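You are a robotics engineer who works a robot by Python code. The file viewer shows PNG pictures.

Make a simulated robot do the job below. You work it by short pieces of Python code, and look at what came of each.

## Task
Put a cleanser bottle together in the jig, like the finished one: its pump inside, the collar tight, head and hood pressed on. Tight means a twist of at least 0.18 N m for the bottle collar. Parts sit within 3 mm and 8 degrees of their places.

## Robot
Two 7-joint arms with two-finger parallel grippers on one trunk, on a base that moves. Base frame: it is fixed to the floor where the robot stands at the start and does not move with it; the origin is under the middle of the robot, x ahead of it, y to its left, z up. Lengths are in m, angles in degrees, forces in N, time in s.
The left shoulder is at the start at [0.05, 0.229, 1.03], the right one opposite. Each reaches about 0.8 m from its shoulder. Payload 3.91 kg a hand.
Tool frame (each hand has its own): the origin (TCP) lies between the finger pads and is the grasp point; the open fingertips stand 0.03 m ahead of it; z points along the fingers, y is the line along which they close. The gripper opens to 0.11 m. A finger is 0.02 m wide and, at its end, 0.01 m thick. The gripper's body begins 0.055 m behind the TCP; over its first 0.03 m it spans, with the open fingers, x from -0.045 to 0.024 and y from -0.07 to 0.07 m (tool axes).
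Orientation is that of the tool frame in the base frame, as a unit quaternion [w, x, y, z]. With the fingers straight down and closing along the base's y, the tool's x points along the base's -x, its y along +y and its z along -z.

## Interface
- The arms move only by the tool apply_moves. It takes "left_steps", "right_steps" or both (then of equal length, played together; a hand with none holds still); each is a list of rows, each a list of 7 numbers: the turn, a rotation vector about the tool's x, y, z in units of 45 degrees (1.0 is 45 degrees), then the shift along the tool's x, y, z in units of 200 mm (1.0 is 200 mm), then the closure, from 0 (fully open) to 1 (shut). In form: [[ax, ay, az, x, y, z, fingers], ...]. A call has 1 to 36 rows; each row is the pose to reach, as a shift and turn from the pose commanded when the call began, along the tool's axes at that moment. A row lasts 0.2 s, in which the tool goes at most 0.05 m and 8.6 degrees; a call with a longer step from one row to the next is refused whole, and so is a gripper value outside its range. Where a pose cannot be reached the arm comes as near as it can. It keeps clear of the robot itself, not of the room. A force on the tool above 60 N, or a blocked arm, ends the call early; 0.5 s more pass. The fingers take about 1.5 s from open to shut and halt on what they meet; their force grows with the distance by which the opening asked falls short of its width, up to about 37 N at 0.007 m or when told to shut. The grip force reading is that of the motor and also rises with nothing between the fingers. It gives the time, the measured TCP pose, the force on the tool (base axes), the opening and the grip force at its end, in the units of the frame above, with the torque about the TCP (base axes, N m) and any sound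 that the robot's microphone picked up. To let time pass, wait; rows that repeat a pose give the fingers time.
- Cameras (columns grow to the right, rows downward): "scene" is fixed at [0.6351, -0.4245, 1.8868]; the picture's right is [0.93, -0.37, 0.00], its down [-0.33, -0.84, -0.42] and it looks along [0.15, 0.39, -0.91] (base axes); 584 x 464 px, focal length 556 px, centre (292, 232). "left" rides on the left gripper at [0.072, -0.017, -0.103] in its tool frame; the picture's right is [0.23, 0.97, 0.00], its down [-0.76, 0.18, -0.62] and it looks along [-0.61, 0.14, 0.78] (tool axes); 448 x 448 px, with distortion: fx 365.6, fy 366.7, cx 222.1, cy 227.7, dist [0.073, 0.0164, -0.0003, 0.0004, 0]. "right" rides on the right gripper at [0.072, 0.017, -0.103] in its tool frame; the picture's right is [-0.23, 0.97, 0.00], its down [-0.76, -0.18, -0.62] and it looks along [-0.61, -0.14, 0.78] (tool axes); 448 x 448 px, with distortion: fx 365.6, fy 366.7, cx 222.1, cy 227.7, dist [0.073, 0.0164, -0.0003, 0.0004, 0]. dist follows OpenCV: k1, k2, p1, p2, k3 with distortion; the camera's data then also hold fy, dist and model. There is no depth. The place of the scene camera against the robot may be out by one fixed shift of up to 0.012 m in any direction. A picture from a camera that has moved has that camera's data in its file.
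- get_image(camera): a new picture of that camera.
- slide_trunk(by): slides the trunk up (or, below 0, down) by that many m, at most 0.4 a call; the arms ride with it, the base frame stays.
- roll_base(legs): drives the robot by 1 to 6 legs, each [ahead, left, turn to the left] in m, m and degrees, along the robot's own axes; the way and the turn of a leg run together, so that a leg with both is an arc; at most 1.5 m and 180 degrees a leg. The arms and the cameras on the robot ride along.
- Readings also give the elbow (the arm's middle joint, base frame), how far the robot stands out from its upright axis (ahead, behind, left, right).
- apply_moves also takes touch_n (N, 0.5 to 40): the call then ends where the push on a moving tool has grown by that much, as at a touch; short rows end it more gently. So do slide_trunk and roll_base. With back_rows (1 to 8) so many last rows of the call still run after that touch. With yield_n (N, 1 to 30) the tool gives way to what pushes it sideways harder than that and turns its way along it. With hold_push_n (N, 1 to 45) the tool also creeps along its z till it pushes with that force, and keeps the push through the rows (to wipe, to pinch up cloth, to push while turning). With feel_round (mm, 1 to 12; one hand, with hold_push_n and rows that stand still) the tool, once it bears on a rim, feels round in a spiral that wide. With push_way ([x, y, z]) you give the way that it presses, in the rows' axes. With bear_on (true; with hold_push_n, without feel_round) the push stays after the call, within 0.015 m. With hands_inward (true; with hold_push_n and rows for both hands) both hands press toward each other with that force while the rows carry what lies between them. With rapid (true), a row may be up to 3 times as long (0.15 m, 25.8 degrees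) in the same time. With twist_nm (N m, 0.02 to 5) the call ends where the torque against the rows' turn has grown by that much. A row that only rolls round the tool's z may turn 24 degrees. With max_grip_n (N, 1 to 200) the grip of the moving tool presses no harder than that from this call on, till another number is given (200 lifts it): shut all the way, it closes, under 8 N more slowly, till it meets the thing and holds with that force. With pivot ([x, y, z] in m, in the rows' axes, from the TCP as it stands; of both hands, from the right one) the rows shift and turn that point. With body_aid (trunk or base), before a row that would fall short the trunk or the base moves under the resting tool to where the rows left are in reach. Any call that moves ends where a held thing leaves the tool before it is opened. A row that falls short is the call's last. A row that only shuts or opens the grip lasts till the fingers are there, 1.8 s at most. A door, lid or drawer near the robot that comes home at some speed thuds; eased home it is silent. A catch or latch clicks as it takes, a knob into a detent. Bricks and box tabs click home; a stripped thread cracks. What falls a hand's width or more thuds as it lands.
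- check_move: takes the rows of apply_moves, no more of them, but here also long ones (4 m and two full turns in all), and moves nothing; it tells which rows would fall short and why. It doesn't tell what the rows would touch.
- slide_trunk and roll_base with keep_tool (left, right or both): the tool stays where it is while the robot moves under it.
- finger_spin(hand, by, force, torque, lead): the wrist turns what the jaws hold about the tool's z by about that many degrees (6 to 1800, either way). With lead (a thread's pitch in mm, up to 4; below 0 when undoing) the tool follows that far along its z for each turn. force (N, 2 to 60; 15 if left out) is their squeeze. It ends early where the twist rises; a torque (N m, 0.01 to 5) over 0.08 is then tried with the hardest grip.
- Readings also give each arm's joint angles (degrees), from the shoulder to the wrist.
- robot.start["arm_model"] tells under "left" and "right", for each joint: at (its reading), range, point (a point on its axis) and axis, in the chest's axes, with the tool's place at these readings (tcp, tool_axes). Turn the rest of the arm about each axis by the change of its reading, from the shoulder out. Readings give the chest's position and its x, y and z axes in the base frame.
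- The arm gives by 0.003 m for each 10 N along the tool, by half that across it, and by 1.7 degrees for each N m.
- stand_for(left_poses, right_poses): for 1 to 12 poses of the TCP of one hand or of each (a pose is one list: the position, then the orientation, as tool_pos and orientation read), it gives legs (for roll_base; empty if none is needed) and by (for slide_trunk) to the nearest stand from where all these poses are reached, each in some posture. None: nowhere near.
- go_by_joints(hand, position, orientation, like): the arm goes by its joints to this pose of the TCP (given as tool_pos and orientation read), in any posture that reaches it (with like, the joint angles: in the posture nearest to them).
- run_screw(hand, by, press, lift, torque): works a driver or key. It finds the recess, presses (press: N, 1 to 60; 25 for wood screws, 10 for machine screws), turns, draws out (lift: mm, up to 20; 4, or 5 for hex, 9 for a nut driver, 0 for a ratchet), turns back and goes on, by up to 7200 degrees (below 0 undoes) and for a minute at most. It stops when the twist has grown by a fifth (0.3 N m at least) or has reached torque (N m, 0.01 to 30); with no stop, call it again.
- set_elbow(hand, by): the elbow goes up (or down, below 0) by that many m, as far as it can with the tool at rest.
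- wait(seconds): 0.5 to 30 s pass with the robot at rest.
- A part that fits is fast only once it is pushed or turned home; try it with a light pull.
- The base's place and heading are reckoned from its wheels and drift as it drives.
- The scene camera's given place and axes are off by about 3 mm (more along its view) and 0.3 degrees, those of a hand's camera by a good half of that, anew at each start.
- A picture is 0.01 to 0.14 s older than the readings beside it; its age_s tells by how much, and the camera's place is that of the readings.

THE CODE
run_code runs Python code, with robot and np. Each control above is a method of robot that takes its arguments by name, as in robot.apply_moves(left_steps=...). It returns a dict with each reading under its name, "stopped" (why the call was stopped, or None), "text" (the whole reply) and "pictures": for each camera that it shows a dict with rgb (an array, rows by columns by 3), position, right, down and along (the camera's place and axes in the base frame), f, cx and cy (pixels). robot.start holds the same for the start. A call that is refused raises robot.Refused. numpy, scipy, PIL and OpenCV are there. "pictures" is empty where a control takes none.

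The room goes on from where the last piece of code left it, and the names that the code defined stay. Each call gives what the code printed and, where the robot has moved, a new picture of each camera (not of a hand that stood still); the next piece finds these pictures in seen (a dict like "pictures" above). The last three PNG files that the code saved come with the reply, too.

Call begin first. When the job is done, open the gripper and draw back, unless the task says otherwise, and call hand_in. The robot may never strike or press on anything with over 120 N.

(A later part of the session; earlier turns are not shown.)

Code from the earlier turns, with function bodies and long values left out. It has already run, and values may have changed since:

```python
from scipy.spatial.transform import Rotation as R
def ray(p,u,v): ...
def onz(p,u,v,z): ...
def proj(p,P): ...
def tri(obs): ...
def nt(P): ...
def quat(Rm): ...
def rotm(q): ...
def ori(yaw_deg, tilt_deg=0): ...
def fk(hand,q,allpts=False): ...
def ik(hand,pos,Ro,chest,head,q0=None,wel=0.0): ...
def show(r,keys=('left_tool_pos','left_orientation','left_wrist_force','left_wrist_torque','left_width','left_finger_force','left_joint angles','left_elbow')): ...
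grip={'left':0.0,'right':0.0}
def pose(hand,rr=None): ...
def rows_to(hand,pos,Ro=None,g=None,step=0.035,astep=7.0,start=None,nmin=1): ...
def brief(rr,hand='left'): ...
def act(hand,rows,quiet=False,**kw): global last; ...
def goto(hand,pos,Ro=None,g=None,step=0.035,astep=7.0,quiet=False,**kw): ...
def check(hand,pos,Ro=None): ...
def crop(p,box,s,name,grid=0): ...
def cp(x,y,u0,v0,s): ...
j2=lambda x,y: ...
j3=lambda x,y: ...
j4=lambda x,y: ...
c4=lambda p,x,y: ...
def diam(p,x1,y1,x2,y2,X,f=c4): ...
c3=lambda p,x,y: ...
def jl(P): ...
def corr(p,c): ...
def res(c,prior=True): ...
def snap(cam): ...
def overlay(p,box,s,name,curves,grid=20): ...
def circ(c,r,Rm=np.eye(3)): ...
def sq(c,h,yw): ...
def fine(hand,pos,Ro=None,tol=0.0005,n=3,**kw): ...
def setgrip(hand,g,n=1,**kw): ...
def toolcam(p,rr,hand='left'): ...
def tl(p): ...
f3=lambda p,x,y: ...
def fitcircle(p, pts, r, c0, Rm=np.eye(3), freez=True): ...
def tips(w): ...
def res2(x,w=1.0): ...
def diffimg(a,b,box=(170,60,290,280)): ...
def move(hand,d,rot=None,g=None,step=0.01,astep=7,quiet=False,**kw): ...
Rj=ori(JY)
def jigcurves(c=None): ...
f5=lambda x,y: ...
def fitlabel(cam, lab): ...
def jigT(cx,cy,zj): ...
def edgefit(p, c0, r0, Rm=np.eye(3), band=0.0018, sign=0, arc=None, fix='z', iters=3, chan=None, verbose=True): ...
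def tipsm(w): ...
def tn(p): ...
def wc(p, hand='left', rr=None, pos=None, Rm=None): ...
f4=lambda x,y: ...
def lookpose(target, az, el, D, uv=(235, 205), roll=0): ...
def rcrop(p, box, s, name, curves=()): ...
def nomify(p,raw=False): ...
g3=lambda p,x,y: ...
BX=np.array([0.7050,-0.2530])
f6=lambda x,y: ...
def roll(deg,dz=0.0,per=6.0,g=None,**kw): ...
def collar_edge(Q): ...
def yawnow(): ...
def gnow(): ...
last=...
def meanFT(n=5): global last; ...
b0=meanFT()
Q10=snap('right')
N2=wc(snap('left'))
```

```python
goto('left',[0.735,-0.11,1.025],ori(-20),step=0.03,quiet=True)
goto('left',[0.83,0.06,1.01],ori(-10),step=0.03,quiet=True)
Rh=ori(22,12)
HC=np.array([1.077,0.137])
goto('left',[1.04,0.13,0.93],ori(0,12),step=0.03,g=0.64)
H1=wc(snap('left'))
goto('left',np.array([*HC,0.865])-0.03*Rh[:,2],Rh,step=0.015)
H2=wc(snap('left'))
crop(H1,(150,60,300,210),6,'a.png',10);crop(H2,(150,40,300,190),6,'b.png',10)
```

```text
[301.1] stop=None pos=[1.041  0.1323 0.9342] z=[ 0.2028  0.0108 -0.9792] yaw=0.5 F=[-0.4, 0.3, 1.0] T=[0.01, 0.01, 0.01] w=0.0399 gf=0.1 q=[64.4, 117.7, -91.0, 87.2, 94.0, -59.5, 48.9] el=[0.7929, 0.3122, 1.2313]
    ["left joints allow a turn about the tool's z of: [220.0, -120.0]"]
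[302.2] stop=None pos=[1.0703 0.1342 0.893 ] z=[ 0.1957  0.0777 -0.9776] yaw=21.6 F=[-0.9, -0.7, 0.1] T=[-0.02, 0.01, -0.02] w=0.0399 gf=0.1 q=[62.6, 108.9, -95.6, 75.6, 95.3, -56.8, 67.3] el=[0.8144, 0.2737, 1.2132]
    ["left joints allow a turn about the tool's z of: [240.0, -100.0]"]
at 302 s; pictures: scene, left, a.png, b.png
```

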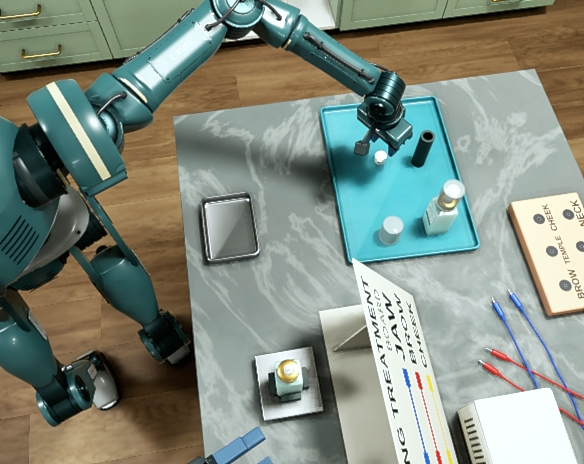

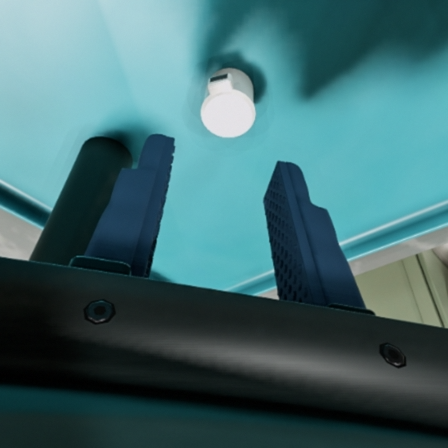

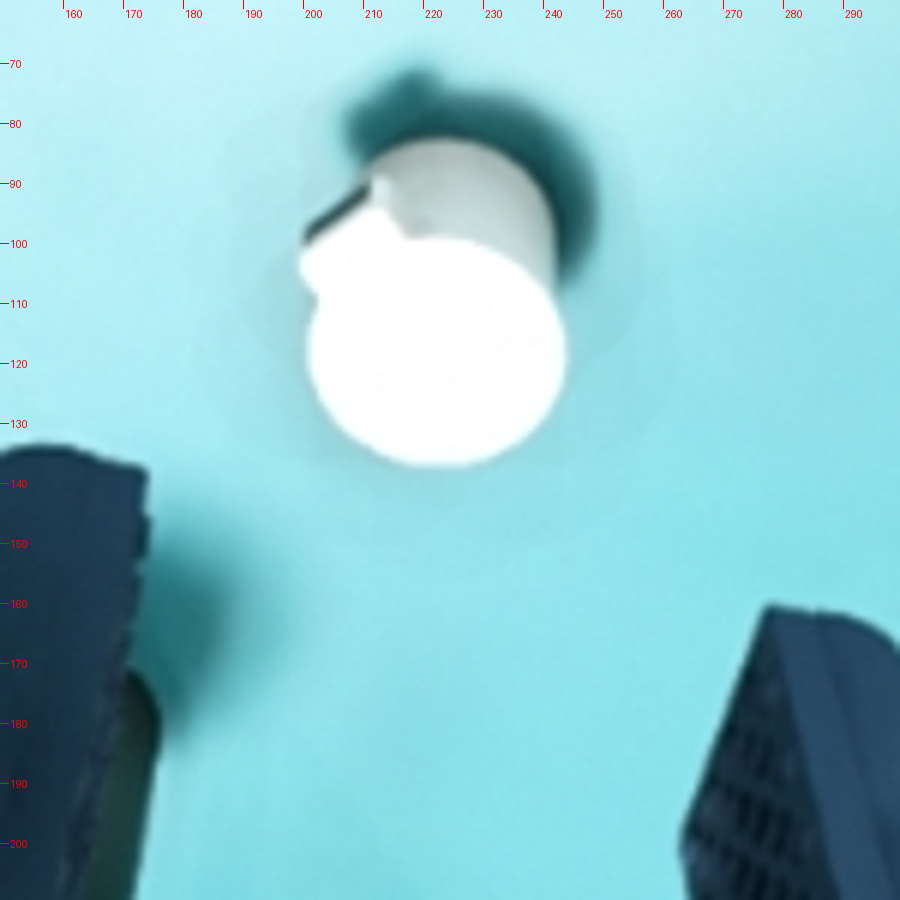

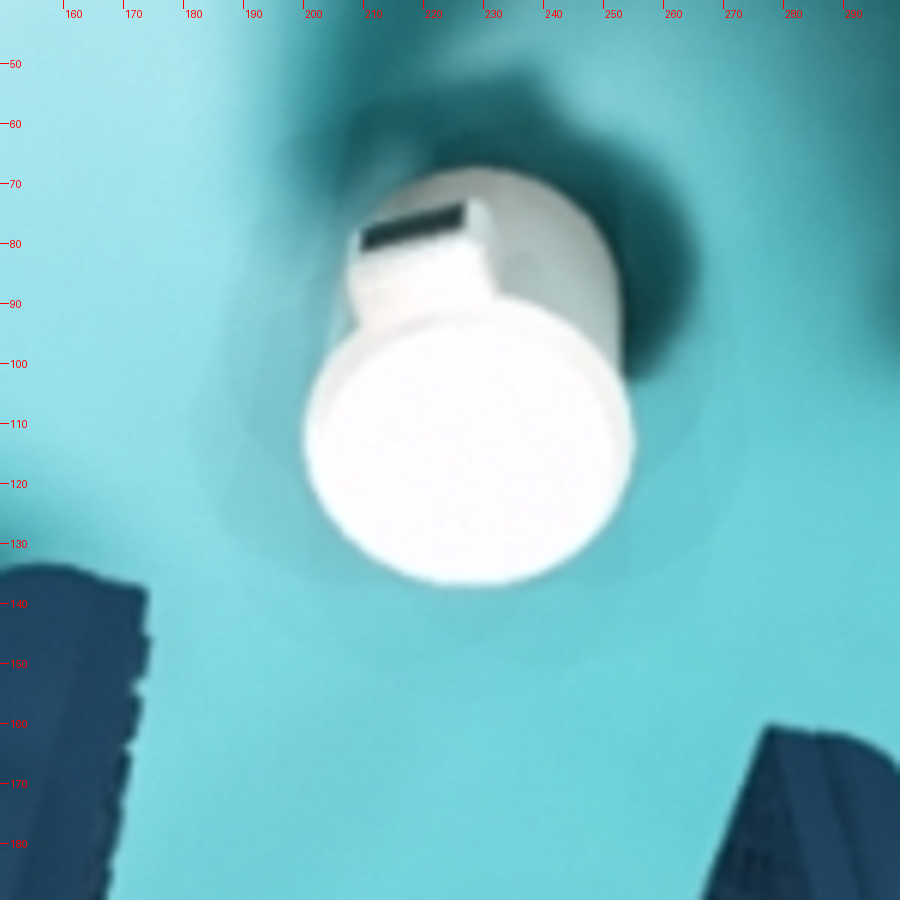

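```python
h1=lambda x,y:(H1,*cp(x,y,150,60,6));h2=lambda x,y:(H2,*cp(x,y,150,40,6))
print(tri([h1(437,352),h2(469,440)]))
for q in(H1,H2):
    c,r_=edgefit(q,[*HC,0.8245],0.013,chan=[1,0,0],sign=-1,band=0.003,arc=list(range(-70,130,4)))
for hh,a,b in((h1,(303,247),(371,197)),(h2,(361,253),(466,229))):
    A=onz(*hh(*a),0.820);B=onz(*hh(*b),0.820);d=B-A;print('nozzle normal',np.degrees(np.arctan2(d[1],d[0]))+90,(A+B)/2)
p,Rm=pose('left')
tcp=np.array([c[0],c[1],0.8135])-0.03*Rm[:,2]
goto('left',tcp,Rm,step=0.004,touch_n=3)
H3=wc(snap('left'));p,Rm=pose('left')
c,r_=edgefit(H3,[c[0],c[1],0.8245],0.013,chan=[1,0,0],sign=-1,band=0.003,arc=list(range(-70,130,4)))
print('top centre in tool',Rm.T@(c-p))
crop(H3,(150,90,300,240),6,'a.png',10)
```

```text
(array([1.0745, 0.1365, 0.828 ]), [0.0004, 0.0004])
circle [1.0778 0.1371 0.8245] 0.01318 n 50 med 0.038
circle [1.0766 0.1378 0.8245] 0.01309 n 50 med 0.018
nozzle normal 231.8261152436084 [1.0686 0.1245 0.82  ]
nozzle normal 229.26189921611103 [1.0673 0.1259 0.82  ]
[305.2] stop=None pos=[1.0715 0.1335 0.843 ] z=[ 0.1996  0.0783 -0.9767] yaw=21.4 F=[-0.4, 0.4, 0.4] T=[0.0, 0.03, 0.0] w=0.0399 gf=0.1 q=[61.4, 103.7, -103.7, 71.6, 99.0, -48.1, 67.3] el=[0.8253, 0.2517, 1.1985]
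    ["left joints allow a turn about the tool's z of: [240.0, -100.0]"]
circle [1.0801 0.1373 0.8245] 0.01217 n 50 med 0.096
top centre in tool [-0.0052  0.0004  0.0201]
at 305 s; pictures: scene, left, a.png
```

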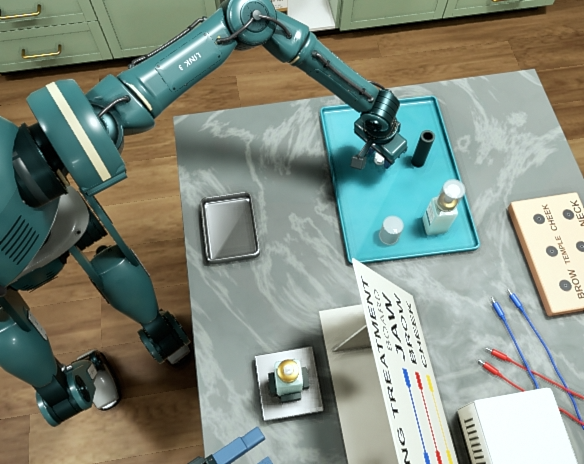

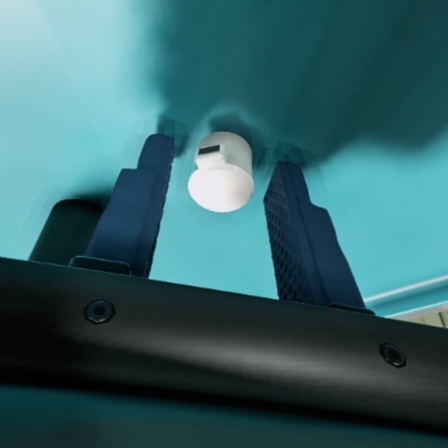

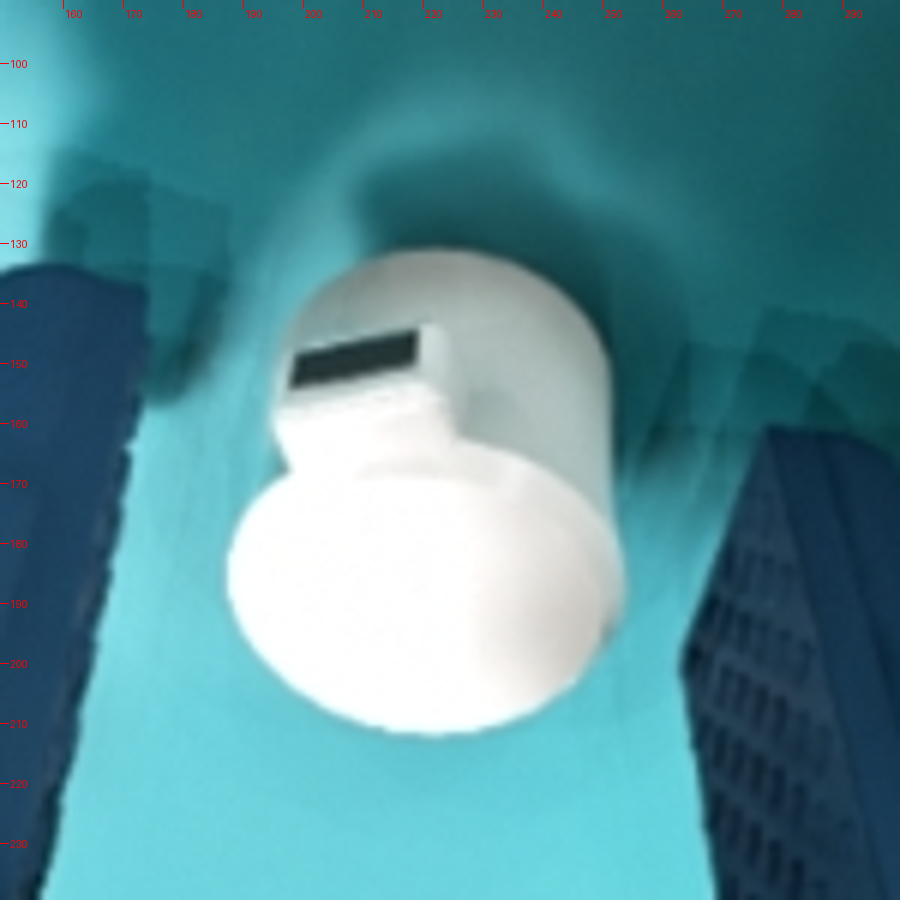

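```python
p,Rm=pose('left')
fw=np.array([np.cos(np.radians(21.4)),np.sin(np.radians(21.4)),0])
move('left',0.002*fw,touch_n=3)
setgrip('left',1.0,max_grip_n=20)
setgrip('left',1.0,n=3)
H4=wc(snap('left'))
move('left',[0,0,0.01],step=0.0025,touch_n=4)
move('left',[0,0,0.03],step=0.006)
H5=wc(snap('left'));pH,RH=pose('left')
crop(H4,(150,90,300,240),6,'a.png',10);crop(H5,(150,90,300,240),6,'b.png',10)
```

```text
[305.9] stop=None pos=[1.0716 0.1347 0.8429] z=[ 0.1996  0.0783 -0.9767] yaw=21.4 F=[0.7, 0.7, 0.6] T=[0.01, 0.02, -0.02] w=0.0399 gf=0.1 q=[61.5, 103.5, -103.9, 71.0, 99.4, -48.1, 66.7] el=[0.8258, 0.2523, 1.1981]
    ["left joints allow a turn about the tool's z of: [240.0, -100.0]"]
[307.1] stop=None pos=[1.0718 0.135  0.8428] z=[ 0.197   0.0703 -0.9779] yaw=21.7 F=[0.7, 0.7, -0.3] T=[0.02, 0.02, 0.0] w=0.0247 gf=17.8 q=[61.6, 103.5, -104.1, 70.7, 100.2, -47.9, 66.3] el=[0.8258, 0.2523, 1.1981]
    ["left joints allow a turn about the tool's z of: [240.0, -100.0]"]
[307.8] stop=None pos=[1.0718 0.1351 0.8428] z=[ 0.197   0.0703 -0.9779] yaw=21.7 F=[0.4, -1.4, 0.4] T=[-0.03, 0.02, -0.01] w=0.0247 gf=17.2 q=[61.6, 103.6, -104.1, 70.7, 100.2, -47.9, 66.3] el=[0.8258, 0.2523, 1.1981]
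    ["left joints allow a turn about the tool's z of: [240.0, -100.0]"]
[309.2] stop=None pos=[1.073  0.1343 0.8525] z=[ 0.197   0.0703 -0.9779] yaw=21.7 F=[0.3, -0.3, -0.1] T=[0.0, -0.03, 0.02] w=0.0247 gf=18.3 q=[61.6, 104.7, -102.4, 71.7, 99.3, -49.5, 66.5] el=[0.8224, 0.2559, 1.2019]
    ["left joints allow a turn about the tool's z of: [240.0, -100.0]"]
[310.9] stop=None pos=[1.0724 0.1339 0.8806] z=[ 0.1967  0.0725 -0.9778] yaw=21.9 F=[-0.1, 0.7, -0.1] T=[0.0, 0.03, -0.01] w=0.0247 gf=17.6 q=[67.9, 107.4, -101.7, 73.5, 94.9, -55.3, 66.8] el=[0.8177, 0.2705, 1.2068]
    ["left joints allow a turn about the tool's z of: [240.0, -100.0]"]
at 311 s; pictures: scene, left, a.png, b.png
```

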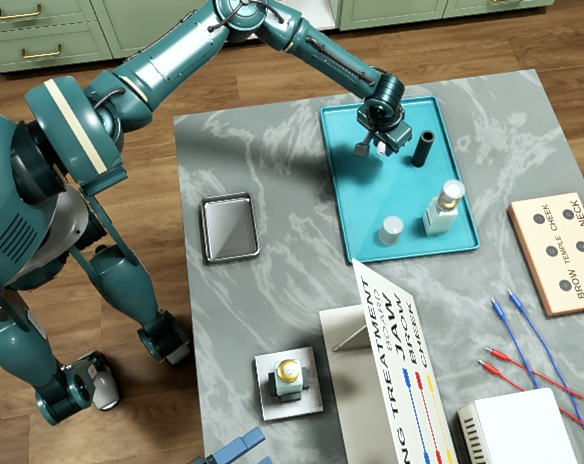

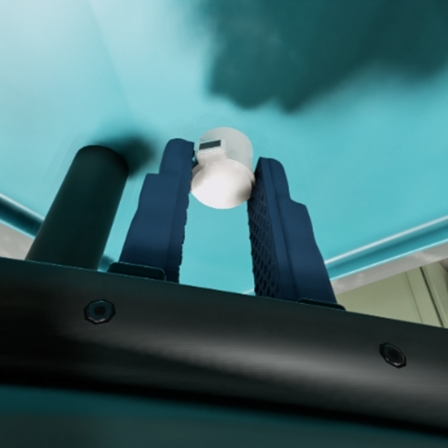

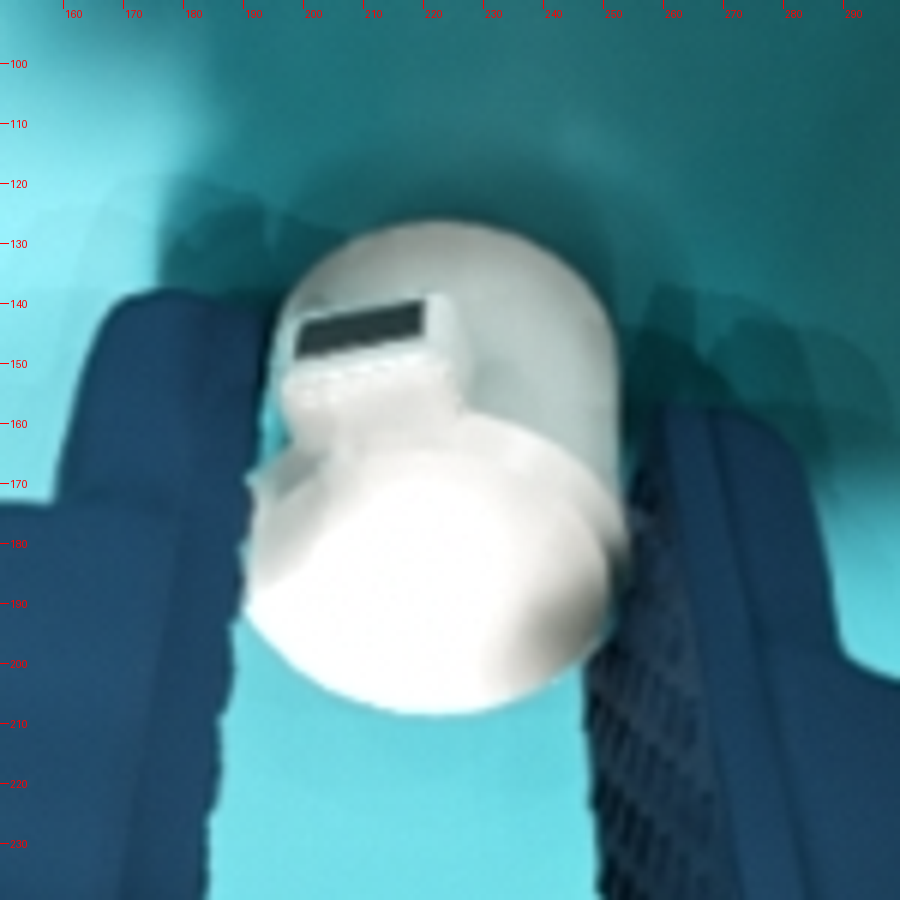

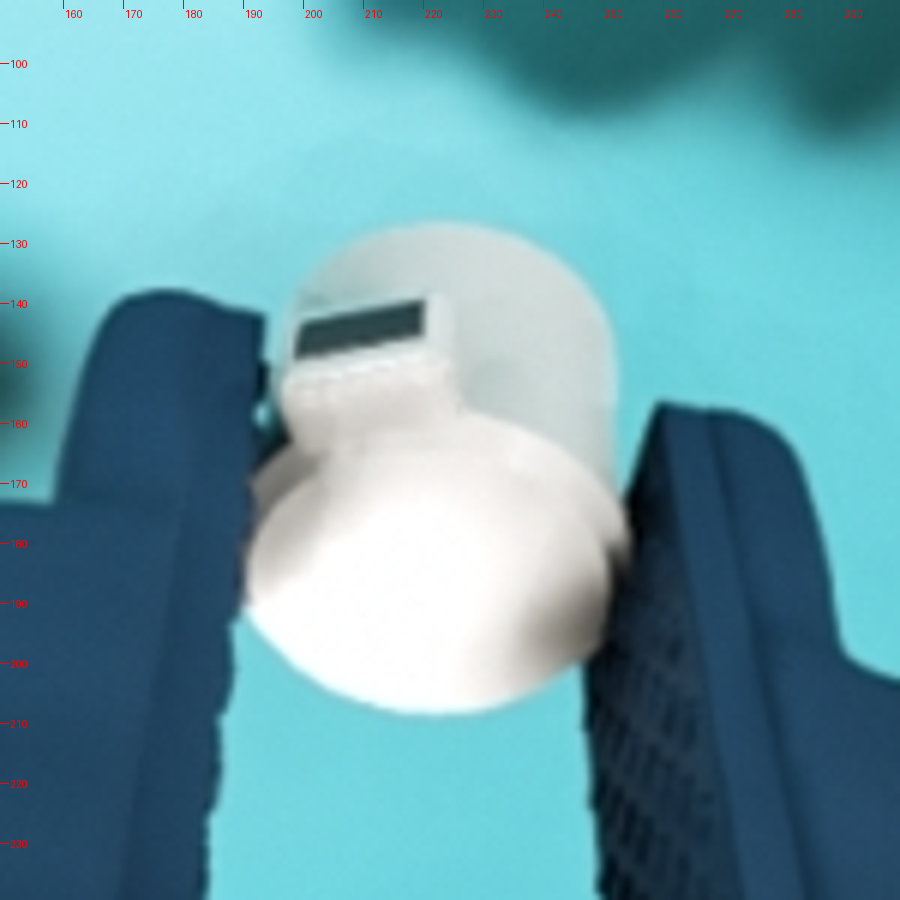

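```python
n2=lambda x,y:(N2,*cp(x,y,150,0,6))
for a,b,z in(((324,281),(670,391),0.9085),((335,171),(641,269),0.862)):
    A=onz(*n2(*a),z);B=onz(*n2(*b),z);d=B-A;print('label normal',np.degrees(np.arctan2(d[1],d[0]))+90,np.linalg.norm(d))
print('stem',onz(*n2(427,880),0.9675))
q=wc(H5,pos=np.zeros(3),Rm=RH);h5=lambda x,y:(q,*cp(x,y,150,90,6))
top=onz(*h5(430,580),-0.0173);print('top rel',top,RH.T@top)
cb,rb=edgefit(q,[top[0],top[1],-0.039],0.012,chan=[1,0,0],sign=-1,band=0.003,arc=list(range(130,290,4)))
A=onz(*h5(295,360),-0.0225);B=onz(*h5(424,337),-0.0225);d=B-A;noz=np.degrees(np.arctan2(d[1],d[0]))+90;print('nozzle',noz,'tool yaw',yawnow())
```

```text
label normal 165.95079931181505 0.03234494029021472
label normal 166.38979111584206 0.033630641497989784
stem [ 0.7052 -0.2538  0.9675]
top rel [ 0.005   0.002  -0.0173] [-0.0016  0.0001  0.018 ]
circle [ 0.0054  0.0021 -0.039 ] 0.01222 n 40 med 0.045
nozzle 229.52895576260332 tool yaw 21.88185163744306
at 311 s; pictures: none, as the robot has not moved
```

```python
Rh2=R.from_euler('z',-63.4,degrees=True).as_matrix()@ori(21.7,12)
head_t=RH.T@np.array([0.0053,0.002,-0.039])   # bottom centre of the head, tool frame
ST=np.array([0.7052,-0.2535,0.9675])
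goto('left',[1.04,0.125,0.97],RH,step=0.025,quiet=True)
goto('left',[0.84,0.06,1.02],ori(-15,12),step=0.03,quiet=True)
goto('left',[0.755,-0.12,1.025],ori(-35,12),step=0.03,quiet=True)
goto('left',ST+[0,0,0.007]-Rh2@head_t,Rh2,step=0.02)
H6=wc(snap('left'));Q11=snap('right')
crop(H6,(150,60,300,220),6,'a.png',10);rcrop(Q11,(170,150,330,260),7,'b.png')
```

```text
[318.4] stop=None pos=[ 0.7013 -0.2496  1.0133] z=[ 0.1588 -0.1367 -0.9778] yaw=-41.4 F=[-0.3, 0.5, -0.2] T=[0.04, -0.01, 0.0] w=0.0247 gf=18.0 q=[68.8, 58.2, -61.1, 109.3, 70.7, -102.1, 80.7] el=[0.8219, 0.0284, 1.1313]
    ["left joints allow a turn about the tool's z of: [250.0, -90.0]"]
at 318 s; pictures: scene, left, a.png, b.png
```

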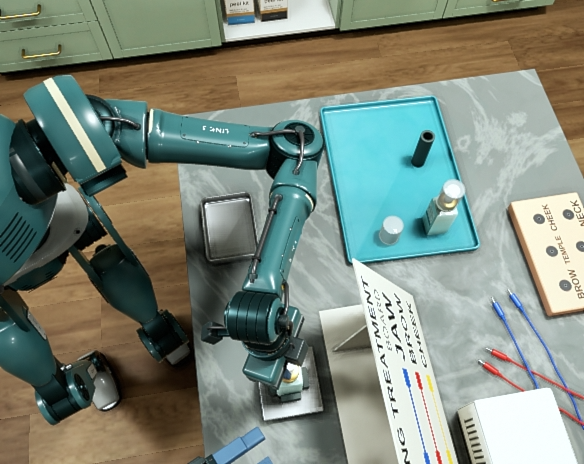

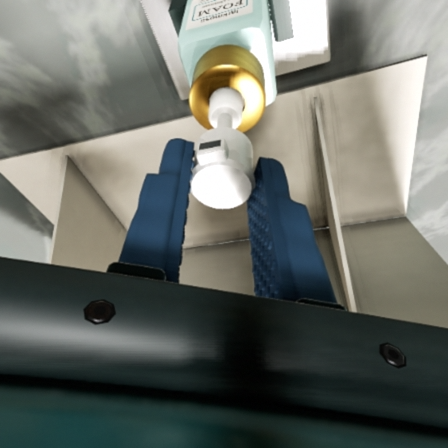

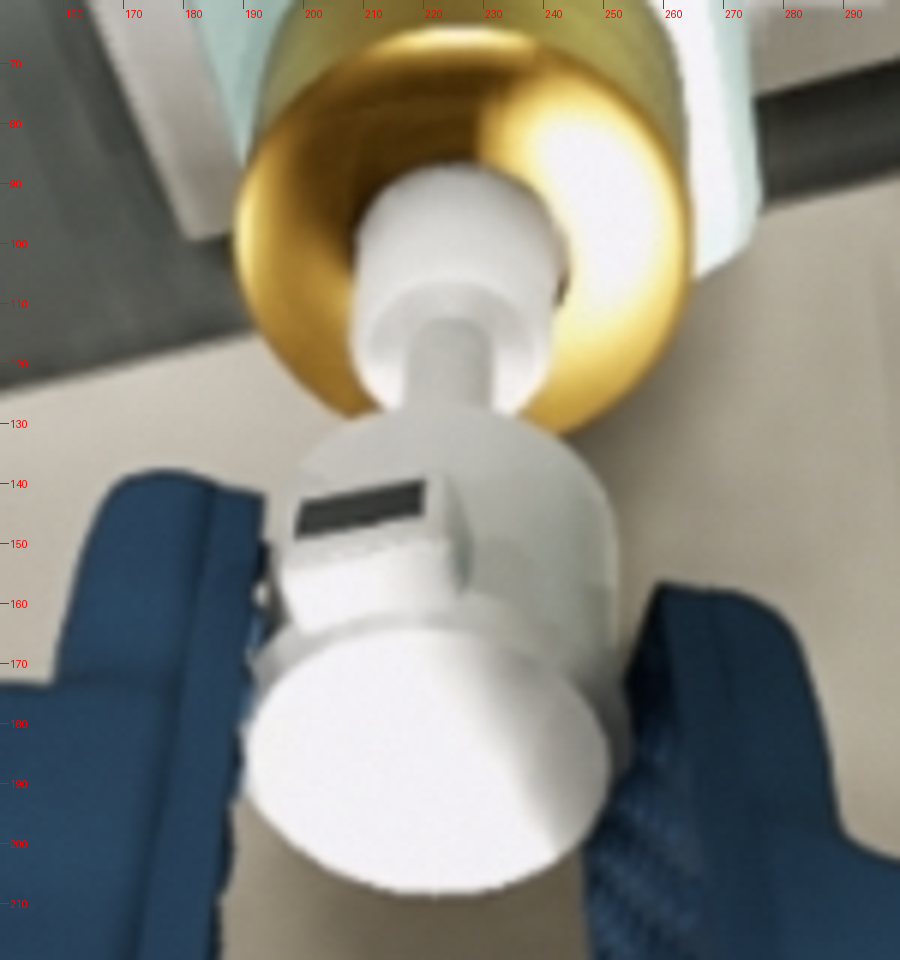

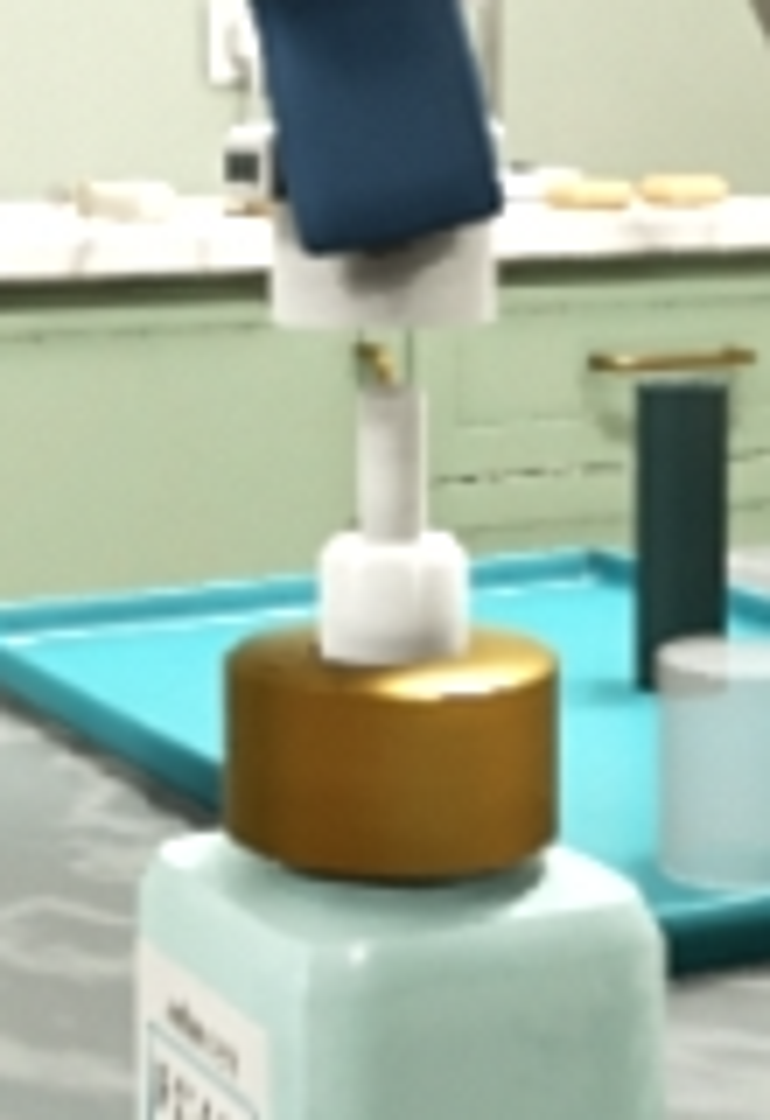

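```python
SD=np.array([np.cos(np.radians(-42)),np.sin(np.radians(-42)),0]);VD=np.array([np.cos(np.radians(48)),np.sin(np.radians(48)),0])
move('left',0.0009*SD-0.0002*VD+[0,0,-0.004],step=0.002,touch_n=3)
H7=wc(snap('left'));Q12=snap('right');p,Rm=pose('left')
hb=p+Rm@head_t
overlay(H7,(180,80,270,220),8,'a.png',[(circ(hb,0.0122),'red'),(np.array([hb+[0,0,0.0217],hb-[0,0,0.035]]),'red'),(circ(hb-[0,0,0.02],0.0035),'blue'),(circ(hb-[0,0,0.02],0.008),'blue'),(circ(hb+[0,0,0.0217],0.0125),'blue')],10);rcrop(Q12,(190,175,290,235),12,'b.png')
```

```text
[319.2] stop=None pos=[ 0.7023 -0.2514  1.0091] z=[ 0.157  -0.136  -0.9782] yaw=-41.5 F=[0.1, 0.5, 0.1] T=[0.01, 0.01, 0.0] w=0.0247 gf=17.7 q=[68.3, 58.2, -61.3, 109.1, 70.3, -101.5, 80.6] el=[0.8216, 0.0272, 1.1297]
    ["left joints allow a turn about the tool's z of: [250.0, -90.0]"]
at 319 s; pictures: scene, left, a.png, b.png
```

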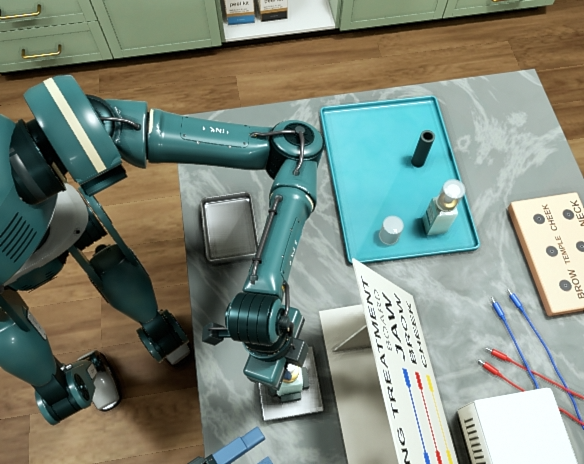

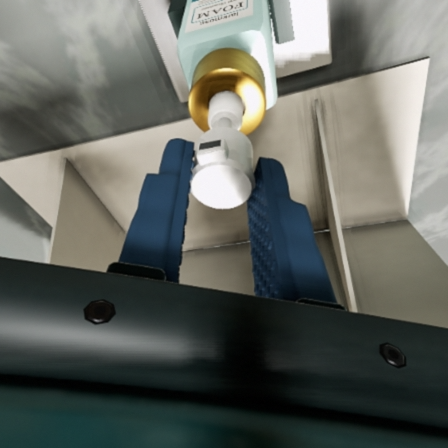

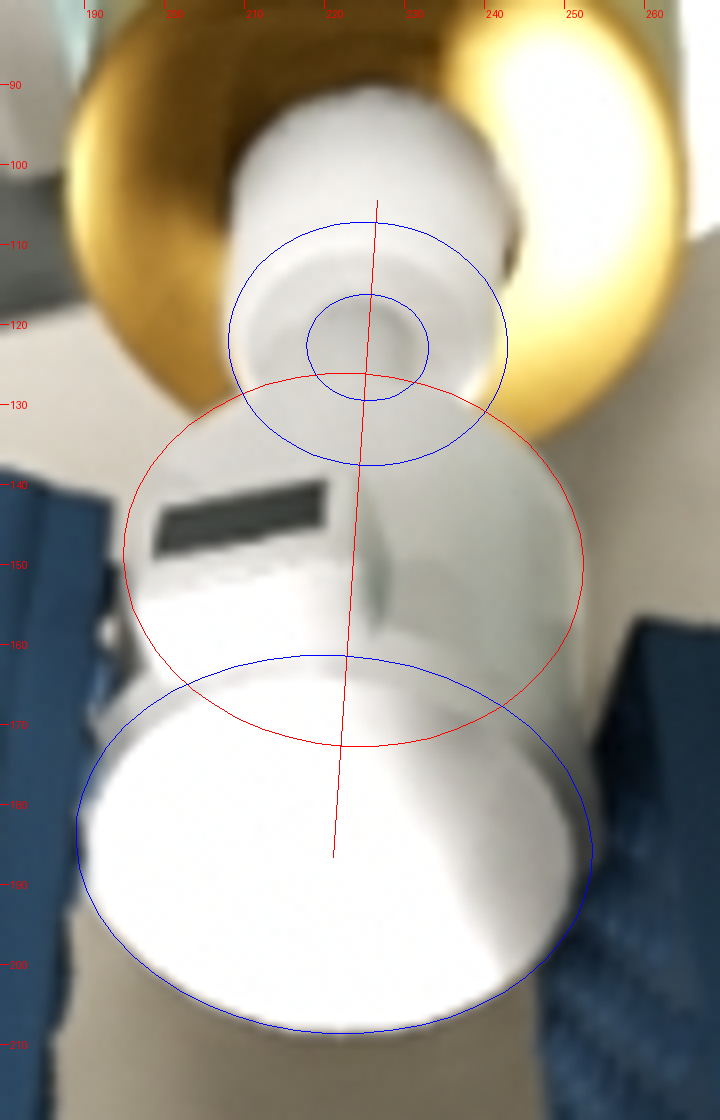

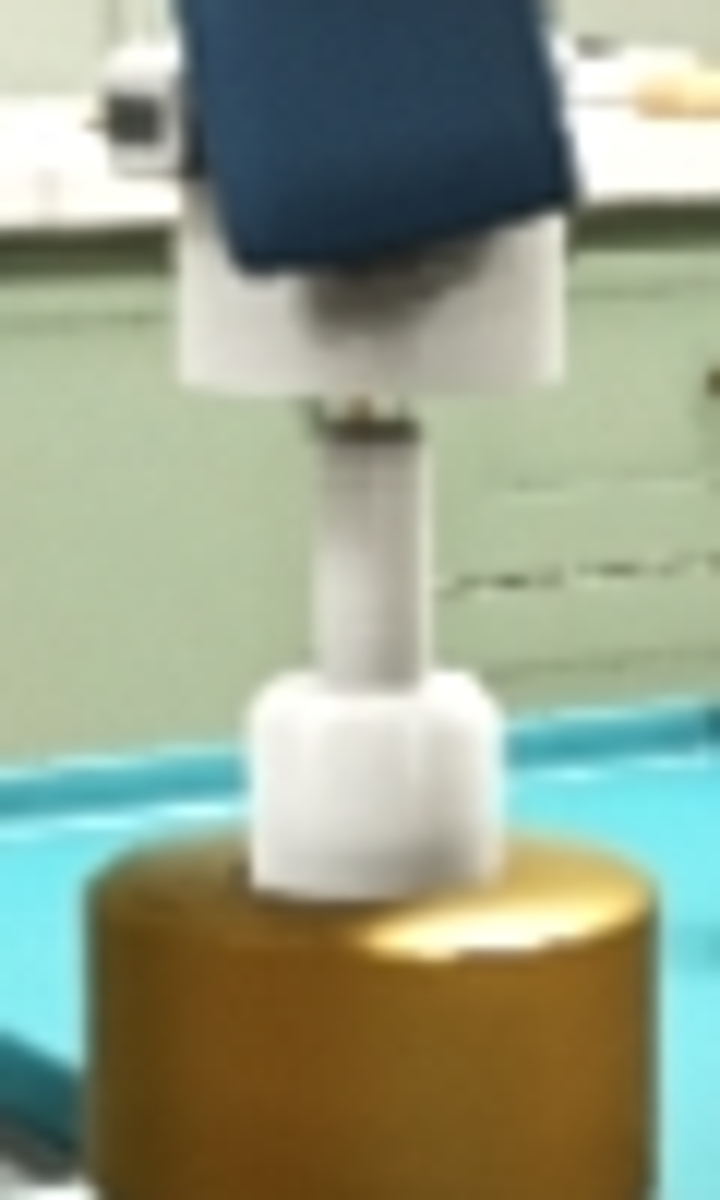

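```python
move('left',-0.0003*VD+[0,0,-0.018],step=0.001,touch_n=4)
Q13=snap('right');H8=wc(snap('left'))
rcrop(Q13,(190,175,290,235),12,'b.png');crop(H8,(180,80,270,220),8,'a.png',10)
```

```text
[321.8] stop=stopped in row 10 (left hand): the force on the tool changed by as much as was asked; the commanded pose now lies on the row's line, as far along as the tool got pos=[ 0.7023 -0.2505  1.0007] z=[ 0.157  -0.136  -0.9782] yaw=-41.5 F=[0.3, -0.6, -0.1] T=[0.02, -0.02, -0.03] w=0.0247 gf=17.4 q=[67.5, 58.3, -61.5, 109.1, 69.6, -100.7, 80.7] el=[0.8196, 0.0296, 1.1275]
    ["left joints allow a turn about the tool's z of: [250.0, -100.0]", "stopped in row 10 (left hand): the force on the tool changed by as much as was asked; the commanded pose now lies on the row's line, as far along as the tool got"]
at 322 s; pictures: scene, left, b.png, a.png
```

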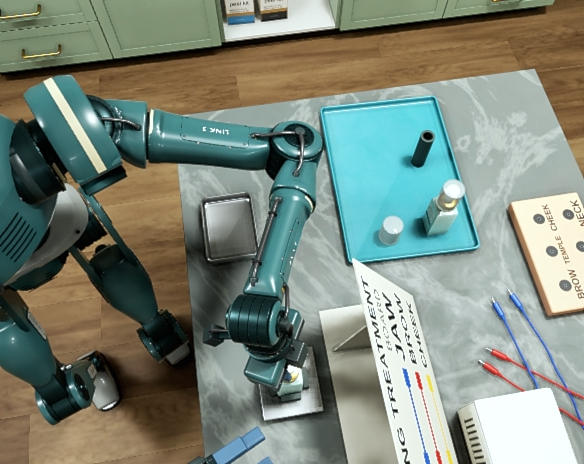

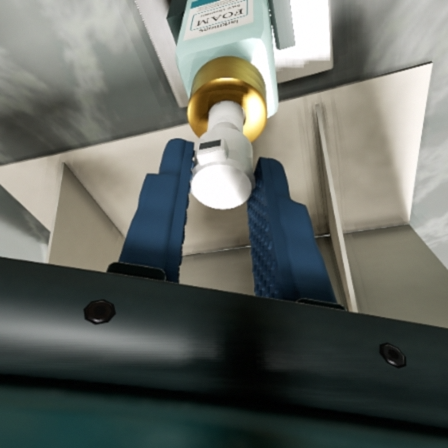

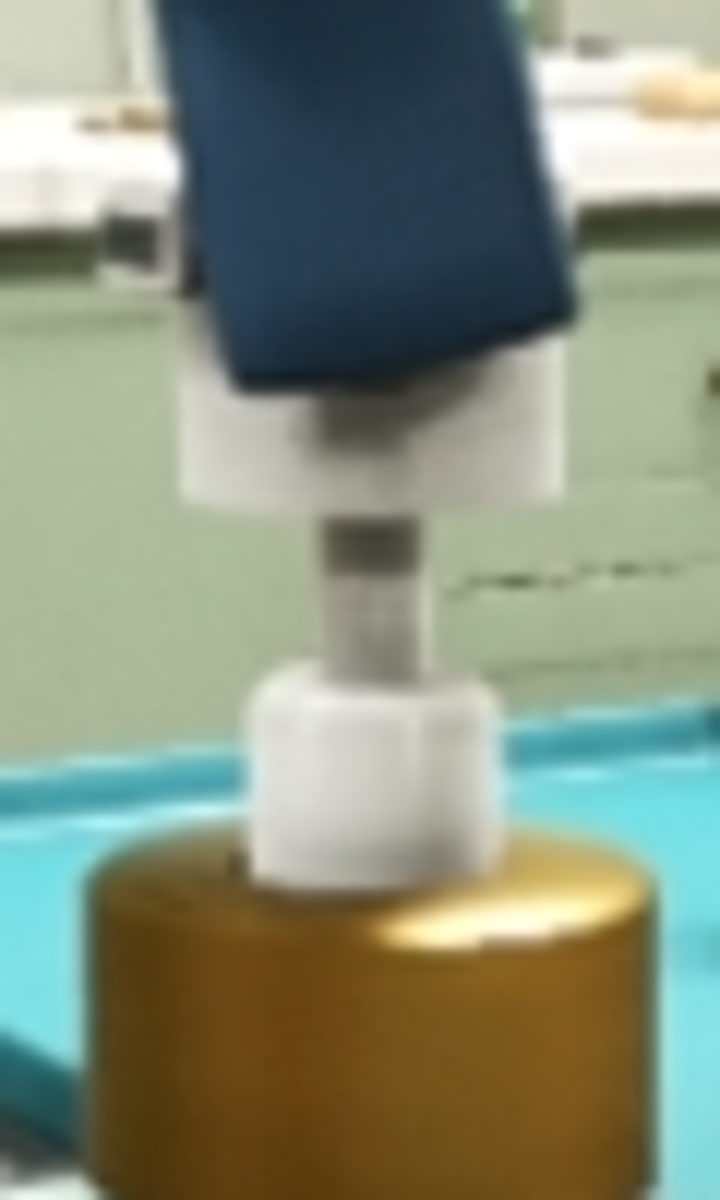

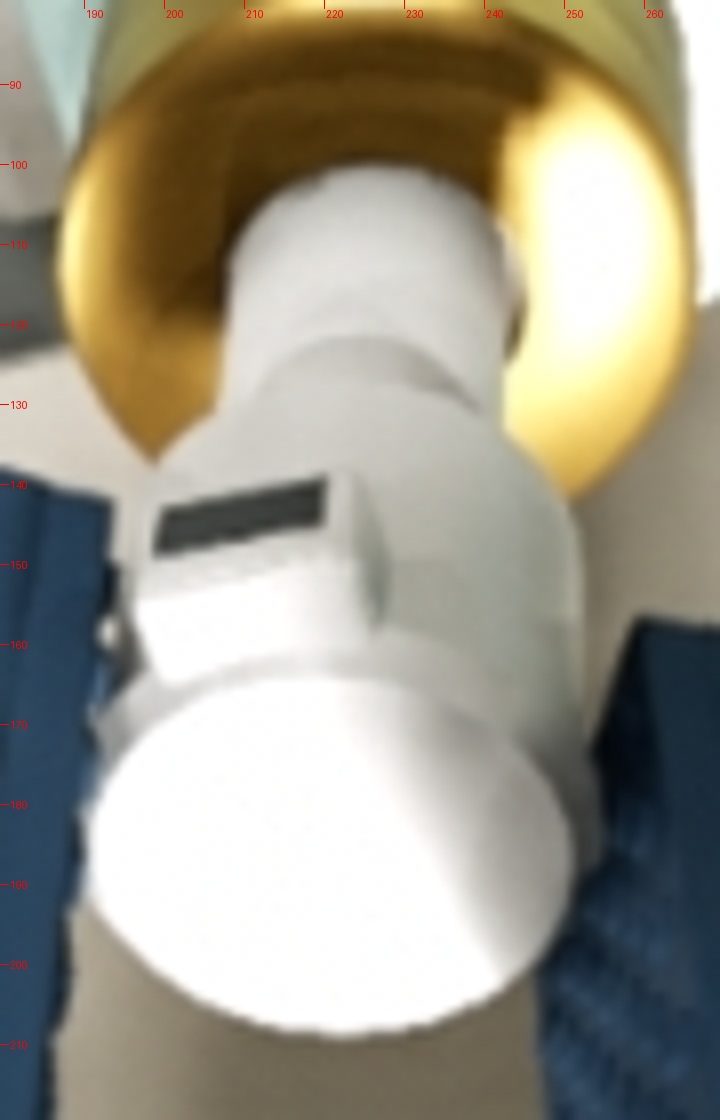

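```python
def prof_edge(Q,rows,cols,chan=(0,0,1),sign=-1):
    g=Q['rgb'].astype(float)@np.array(chan,float)
    pr=g[rows,:][:,cols[0]:cols[1]].mean(0);d=np.gradient(pr)*sign;i=np.argmax(d[1:-1])+1
    a,b,c=d[i-1:i+2];return round(cols[0]+i+0.5*(a-c)/(a-2*b+c),2)
hrows=[191,192,193,214,215,216]
def head_edge(Q): return prof_edge(Q,hrows,(222,246),chan=(0.5,-1,0.7))
print(head_edge(Q13),head_edge(Q12))
setgrip('left',1.0,n=3,max_grip_n=200)
for i in range(10):
    move('left',[0,0,-0.0015],step=0.0005,quiet=True)
    snd=[l for l in last['text'].split('\n') if 'sound' in l or 'heard' in l or 'click' in l]
    m=meanFT(2);Q=snap('right')
    print(i,last['left_tool_pos'],m,head_edge(Q),last['left_width'],snd)
    if m[2]>22:break
rcrop(Q,(190,175,290,235),12,'b.png')
```

```text
232.09 221.39
[322.5] stop=None pos=[ 0.7023 -0.2506  1.0005] z=[ 0.157  -0.136  -0.9782] yaw=-41.5 F=[-0.1, -0.2, -0.7] T=[0.03, 0.0, 0.02] w=0.0239 gf=35.7 q=[67.5, 58.2, -61.5, 109.1, 69.6, -100.7, 80.6] el=[0.8196, 0.0296, 1.1275]
    ["left joints allow a turn about the tool's z of: [250.0, -100.0]"]
0 [0.7022, -0.2506, 1.0002] [ 0.1   -0.65   1.15  -0.03  -0.005 -0.005] 232.56 0.0239 []
1 [0.7013, -0.2504, 1.001] [ 0.6   -1.2    3.4   -0.02  -0.025  0.04 ] 233.5 0.0239 []
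2 [0.7009, -0.2504, 1.0002] [ 0.4   0.05  4.95 -0.02 -0.02 -0.01] 234.78 0.0239 []
3 [0.7015, -0.2507, 0.9983] [ 0.8    0.15   6.95   0.015 -0.025  0.005] 235.96 0.0239 []
4 [0.7013, -0.2498, 0.9993] [ 0.65  0.2   8.6   0.02 -0.03  0.02] 236.86 0.0239 []
5 [0.7013, -0.2498, 0.9991] [ 1.3    0.75   9.45   0.025 -0.03   0.015] 237.01 0.0239 []
6 [0.701, -0.2517, 0.9962] [-0.05   0.6    8.4   -0.005 -0.035 -0.01 ] 241.08 0.0239 []
7 [0.7015, -0.2504, 0.9944] [ 0.45   0.05   8.1   -0.03  -0.025  0.025] 242.58 0.0239 []
8 [0.7015, -0.2502, 0.994] [ 0.3   -1.15  11.4   -0.075 -0.03   0.   ] 243.04 0.0239 []
9 [0.7014, -0.2501, 0.9939] [-0.25 -0.9  14.1  -0.03 -0.05  0.  ] 243.31 0.0239 []
at 336 s; pictures: scene, left, b.png
```

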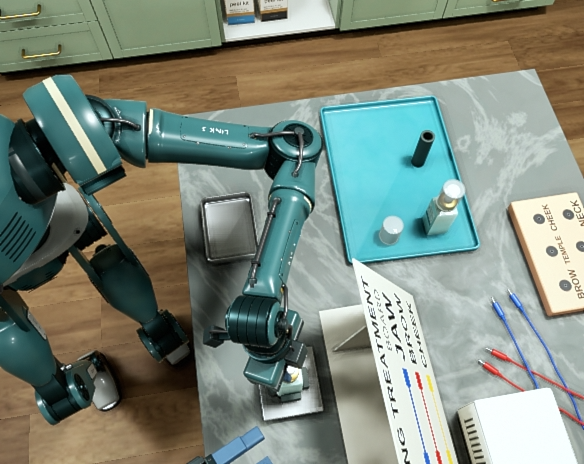

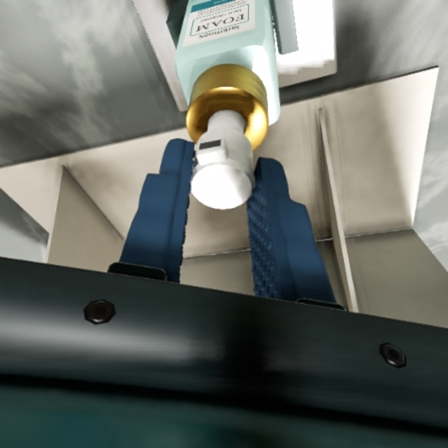

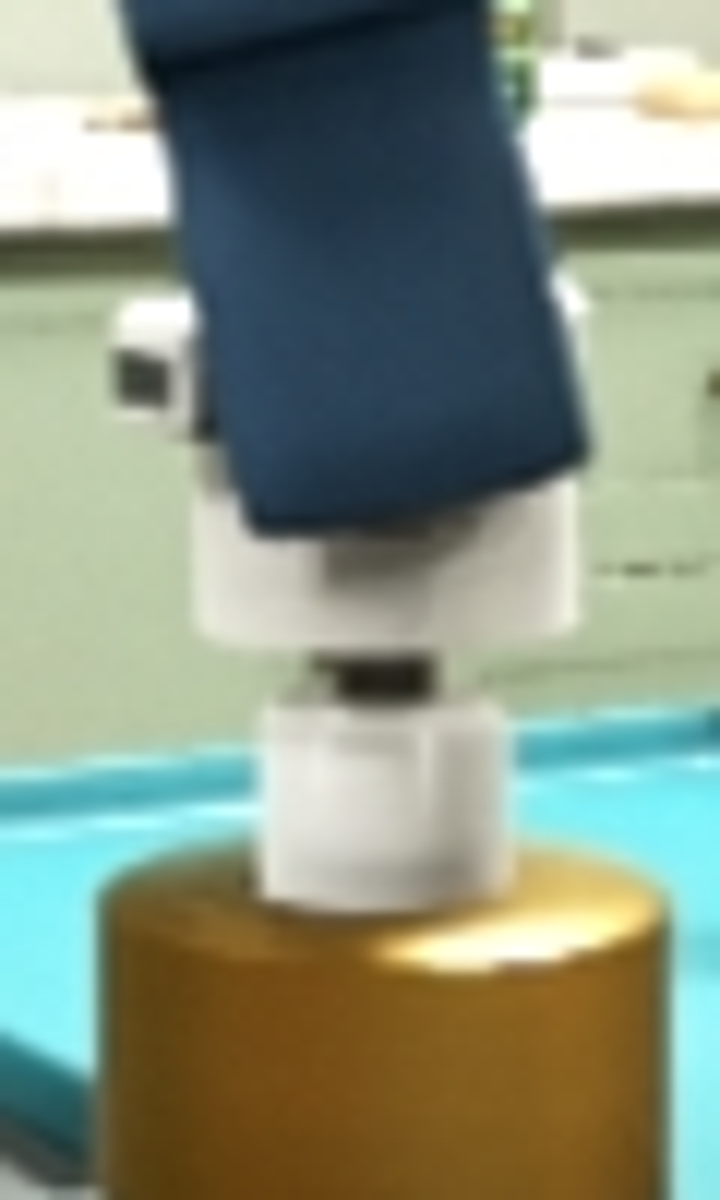

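```python
def txt(): return [l for l in last['text'].split('\n') if not l.startswith(('left','right','clock','trunk travel','robot x','stands out','chest'))]
for i in range(3):
    move('left',[0,0,-0.0012],step=0.0004,quiet=True);snd=txt()
    m=meanFT(2);Q=snap('right')
    print(i,last['left_tool_pos'],m,head_edge(Q),collar_edge(Q),snd)
    if m[2]>19:break
for i in range(8):
    move('left',[0,0,0.0015],step=0.0005,quiet=True);snd=txt()
    m=meanFT(2);Q=snap('right')
    print('up',i,last['left_tool_pos'],m,head_edge(Q),collar_edge(Q),snd)
    if collar_edge(Q)<293.8:break
rcrop(Q,(190,175,330,235),8,'b.png')
```

```text
0 [0.7016, -0.2498, 0.9938] [ 1.05  -0.25  16.75  -0.06  -0.09   0.015] 243.84 296.59 []
1 [0.7016, -0.2498, 0.9938] [ 0.15  -0.6   16.65  -0.07  -0.055  0.01 ] 244.15 296.71 []
2 [0.7016, -0.2498, 0.9937] [ 0.85   0.2   21.3   -0.065 -0.085  0.   ] 244.57 296.83 []
up 0 [0.7016, -0.2498, 0.9937] [ 1.2   -0.55  16.8   -0.075 -0.07   0.005] 244.51 296.81 []
up 1 [0.7016, -0.25, 0.9937] [ 0.35   0.65  15.3   -0.015 -0.06  -0.015] 244.52 296.81 []
up 2 [0.7016, -0.2501, 0.9937] [ 0.3    0.45  11.15  -0.045 -0.035  0.01 ] 244.35 296.55 []
up 3 [0.7017, -0.2499, 0.9938] [-0.2  -1.6   9.15 -0.04 -0.03 -0.04] 243.63 296.01 []
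up 4 [0.7018, -0.2498, 0.9938] [ 0.15  -1.4    6.05  -0.055 -0.01  -0.005] 243.22 295.88 []
up 5 [0.7018, -0.25, 0.9938] [ 0.55  -0.4    4.75  -0.03  -0.015  0.   ] 243.04 295.79 []
up 6 [0.7018, -0.2501, 0.9939] [ 0.    -0.05   0.45  -0.01   0.015 -0.005] 242.98 295.67 []
up 7 [0.7012, -0.2513, 0.9948] [ 0.1    0.4   -0.65  -0.005  0.01  -0.005] 241.34 294.54 []
at 351 s; pictures: scene, b.png
```

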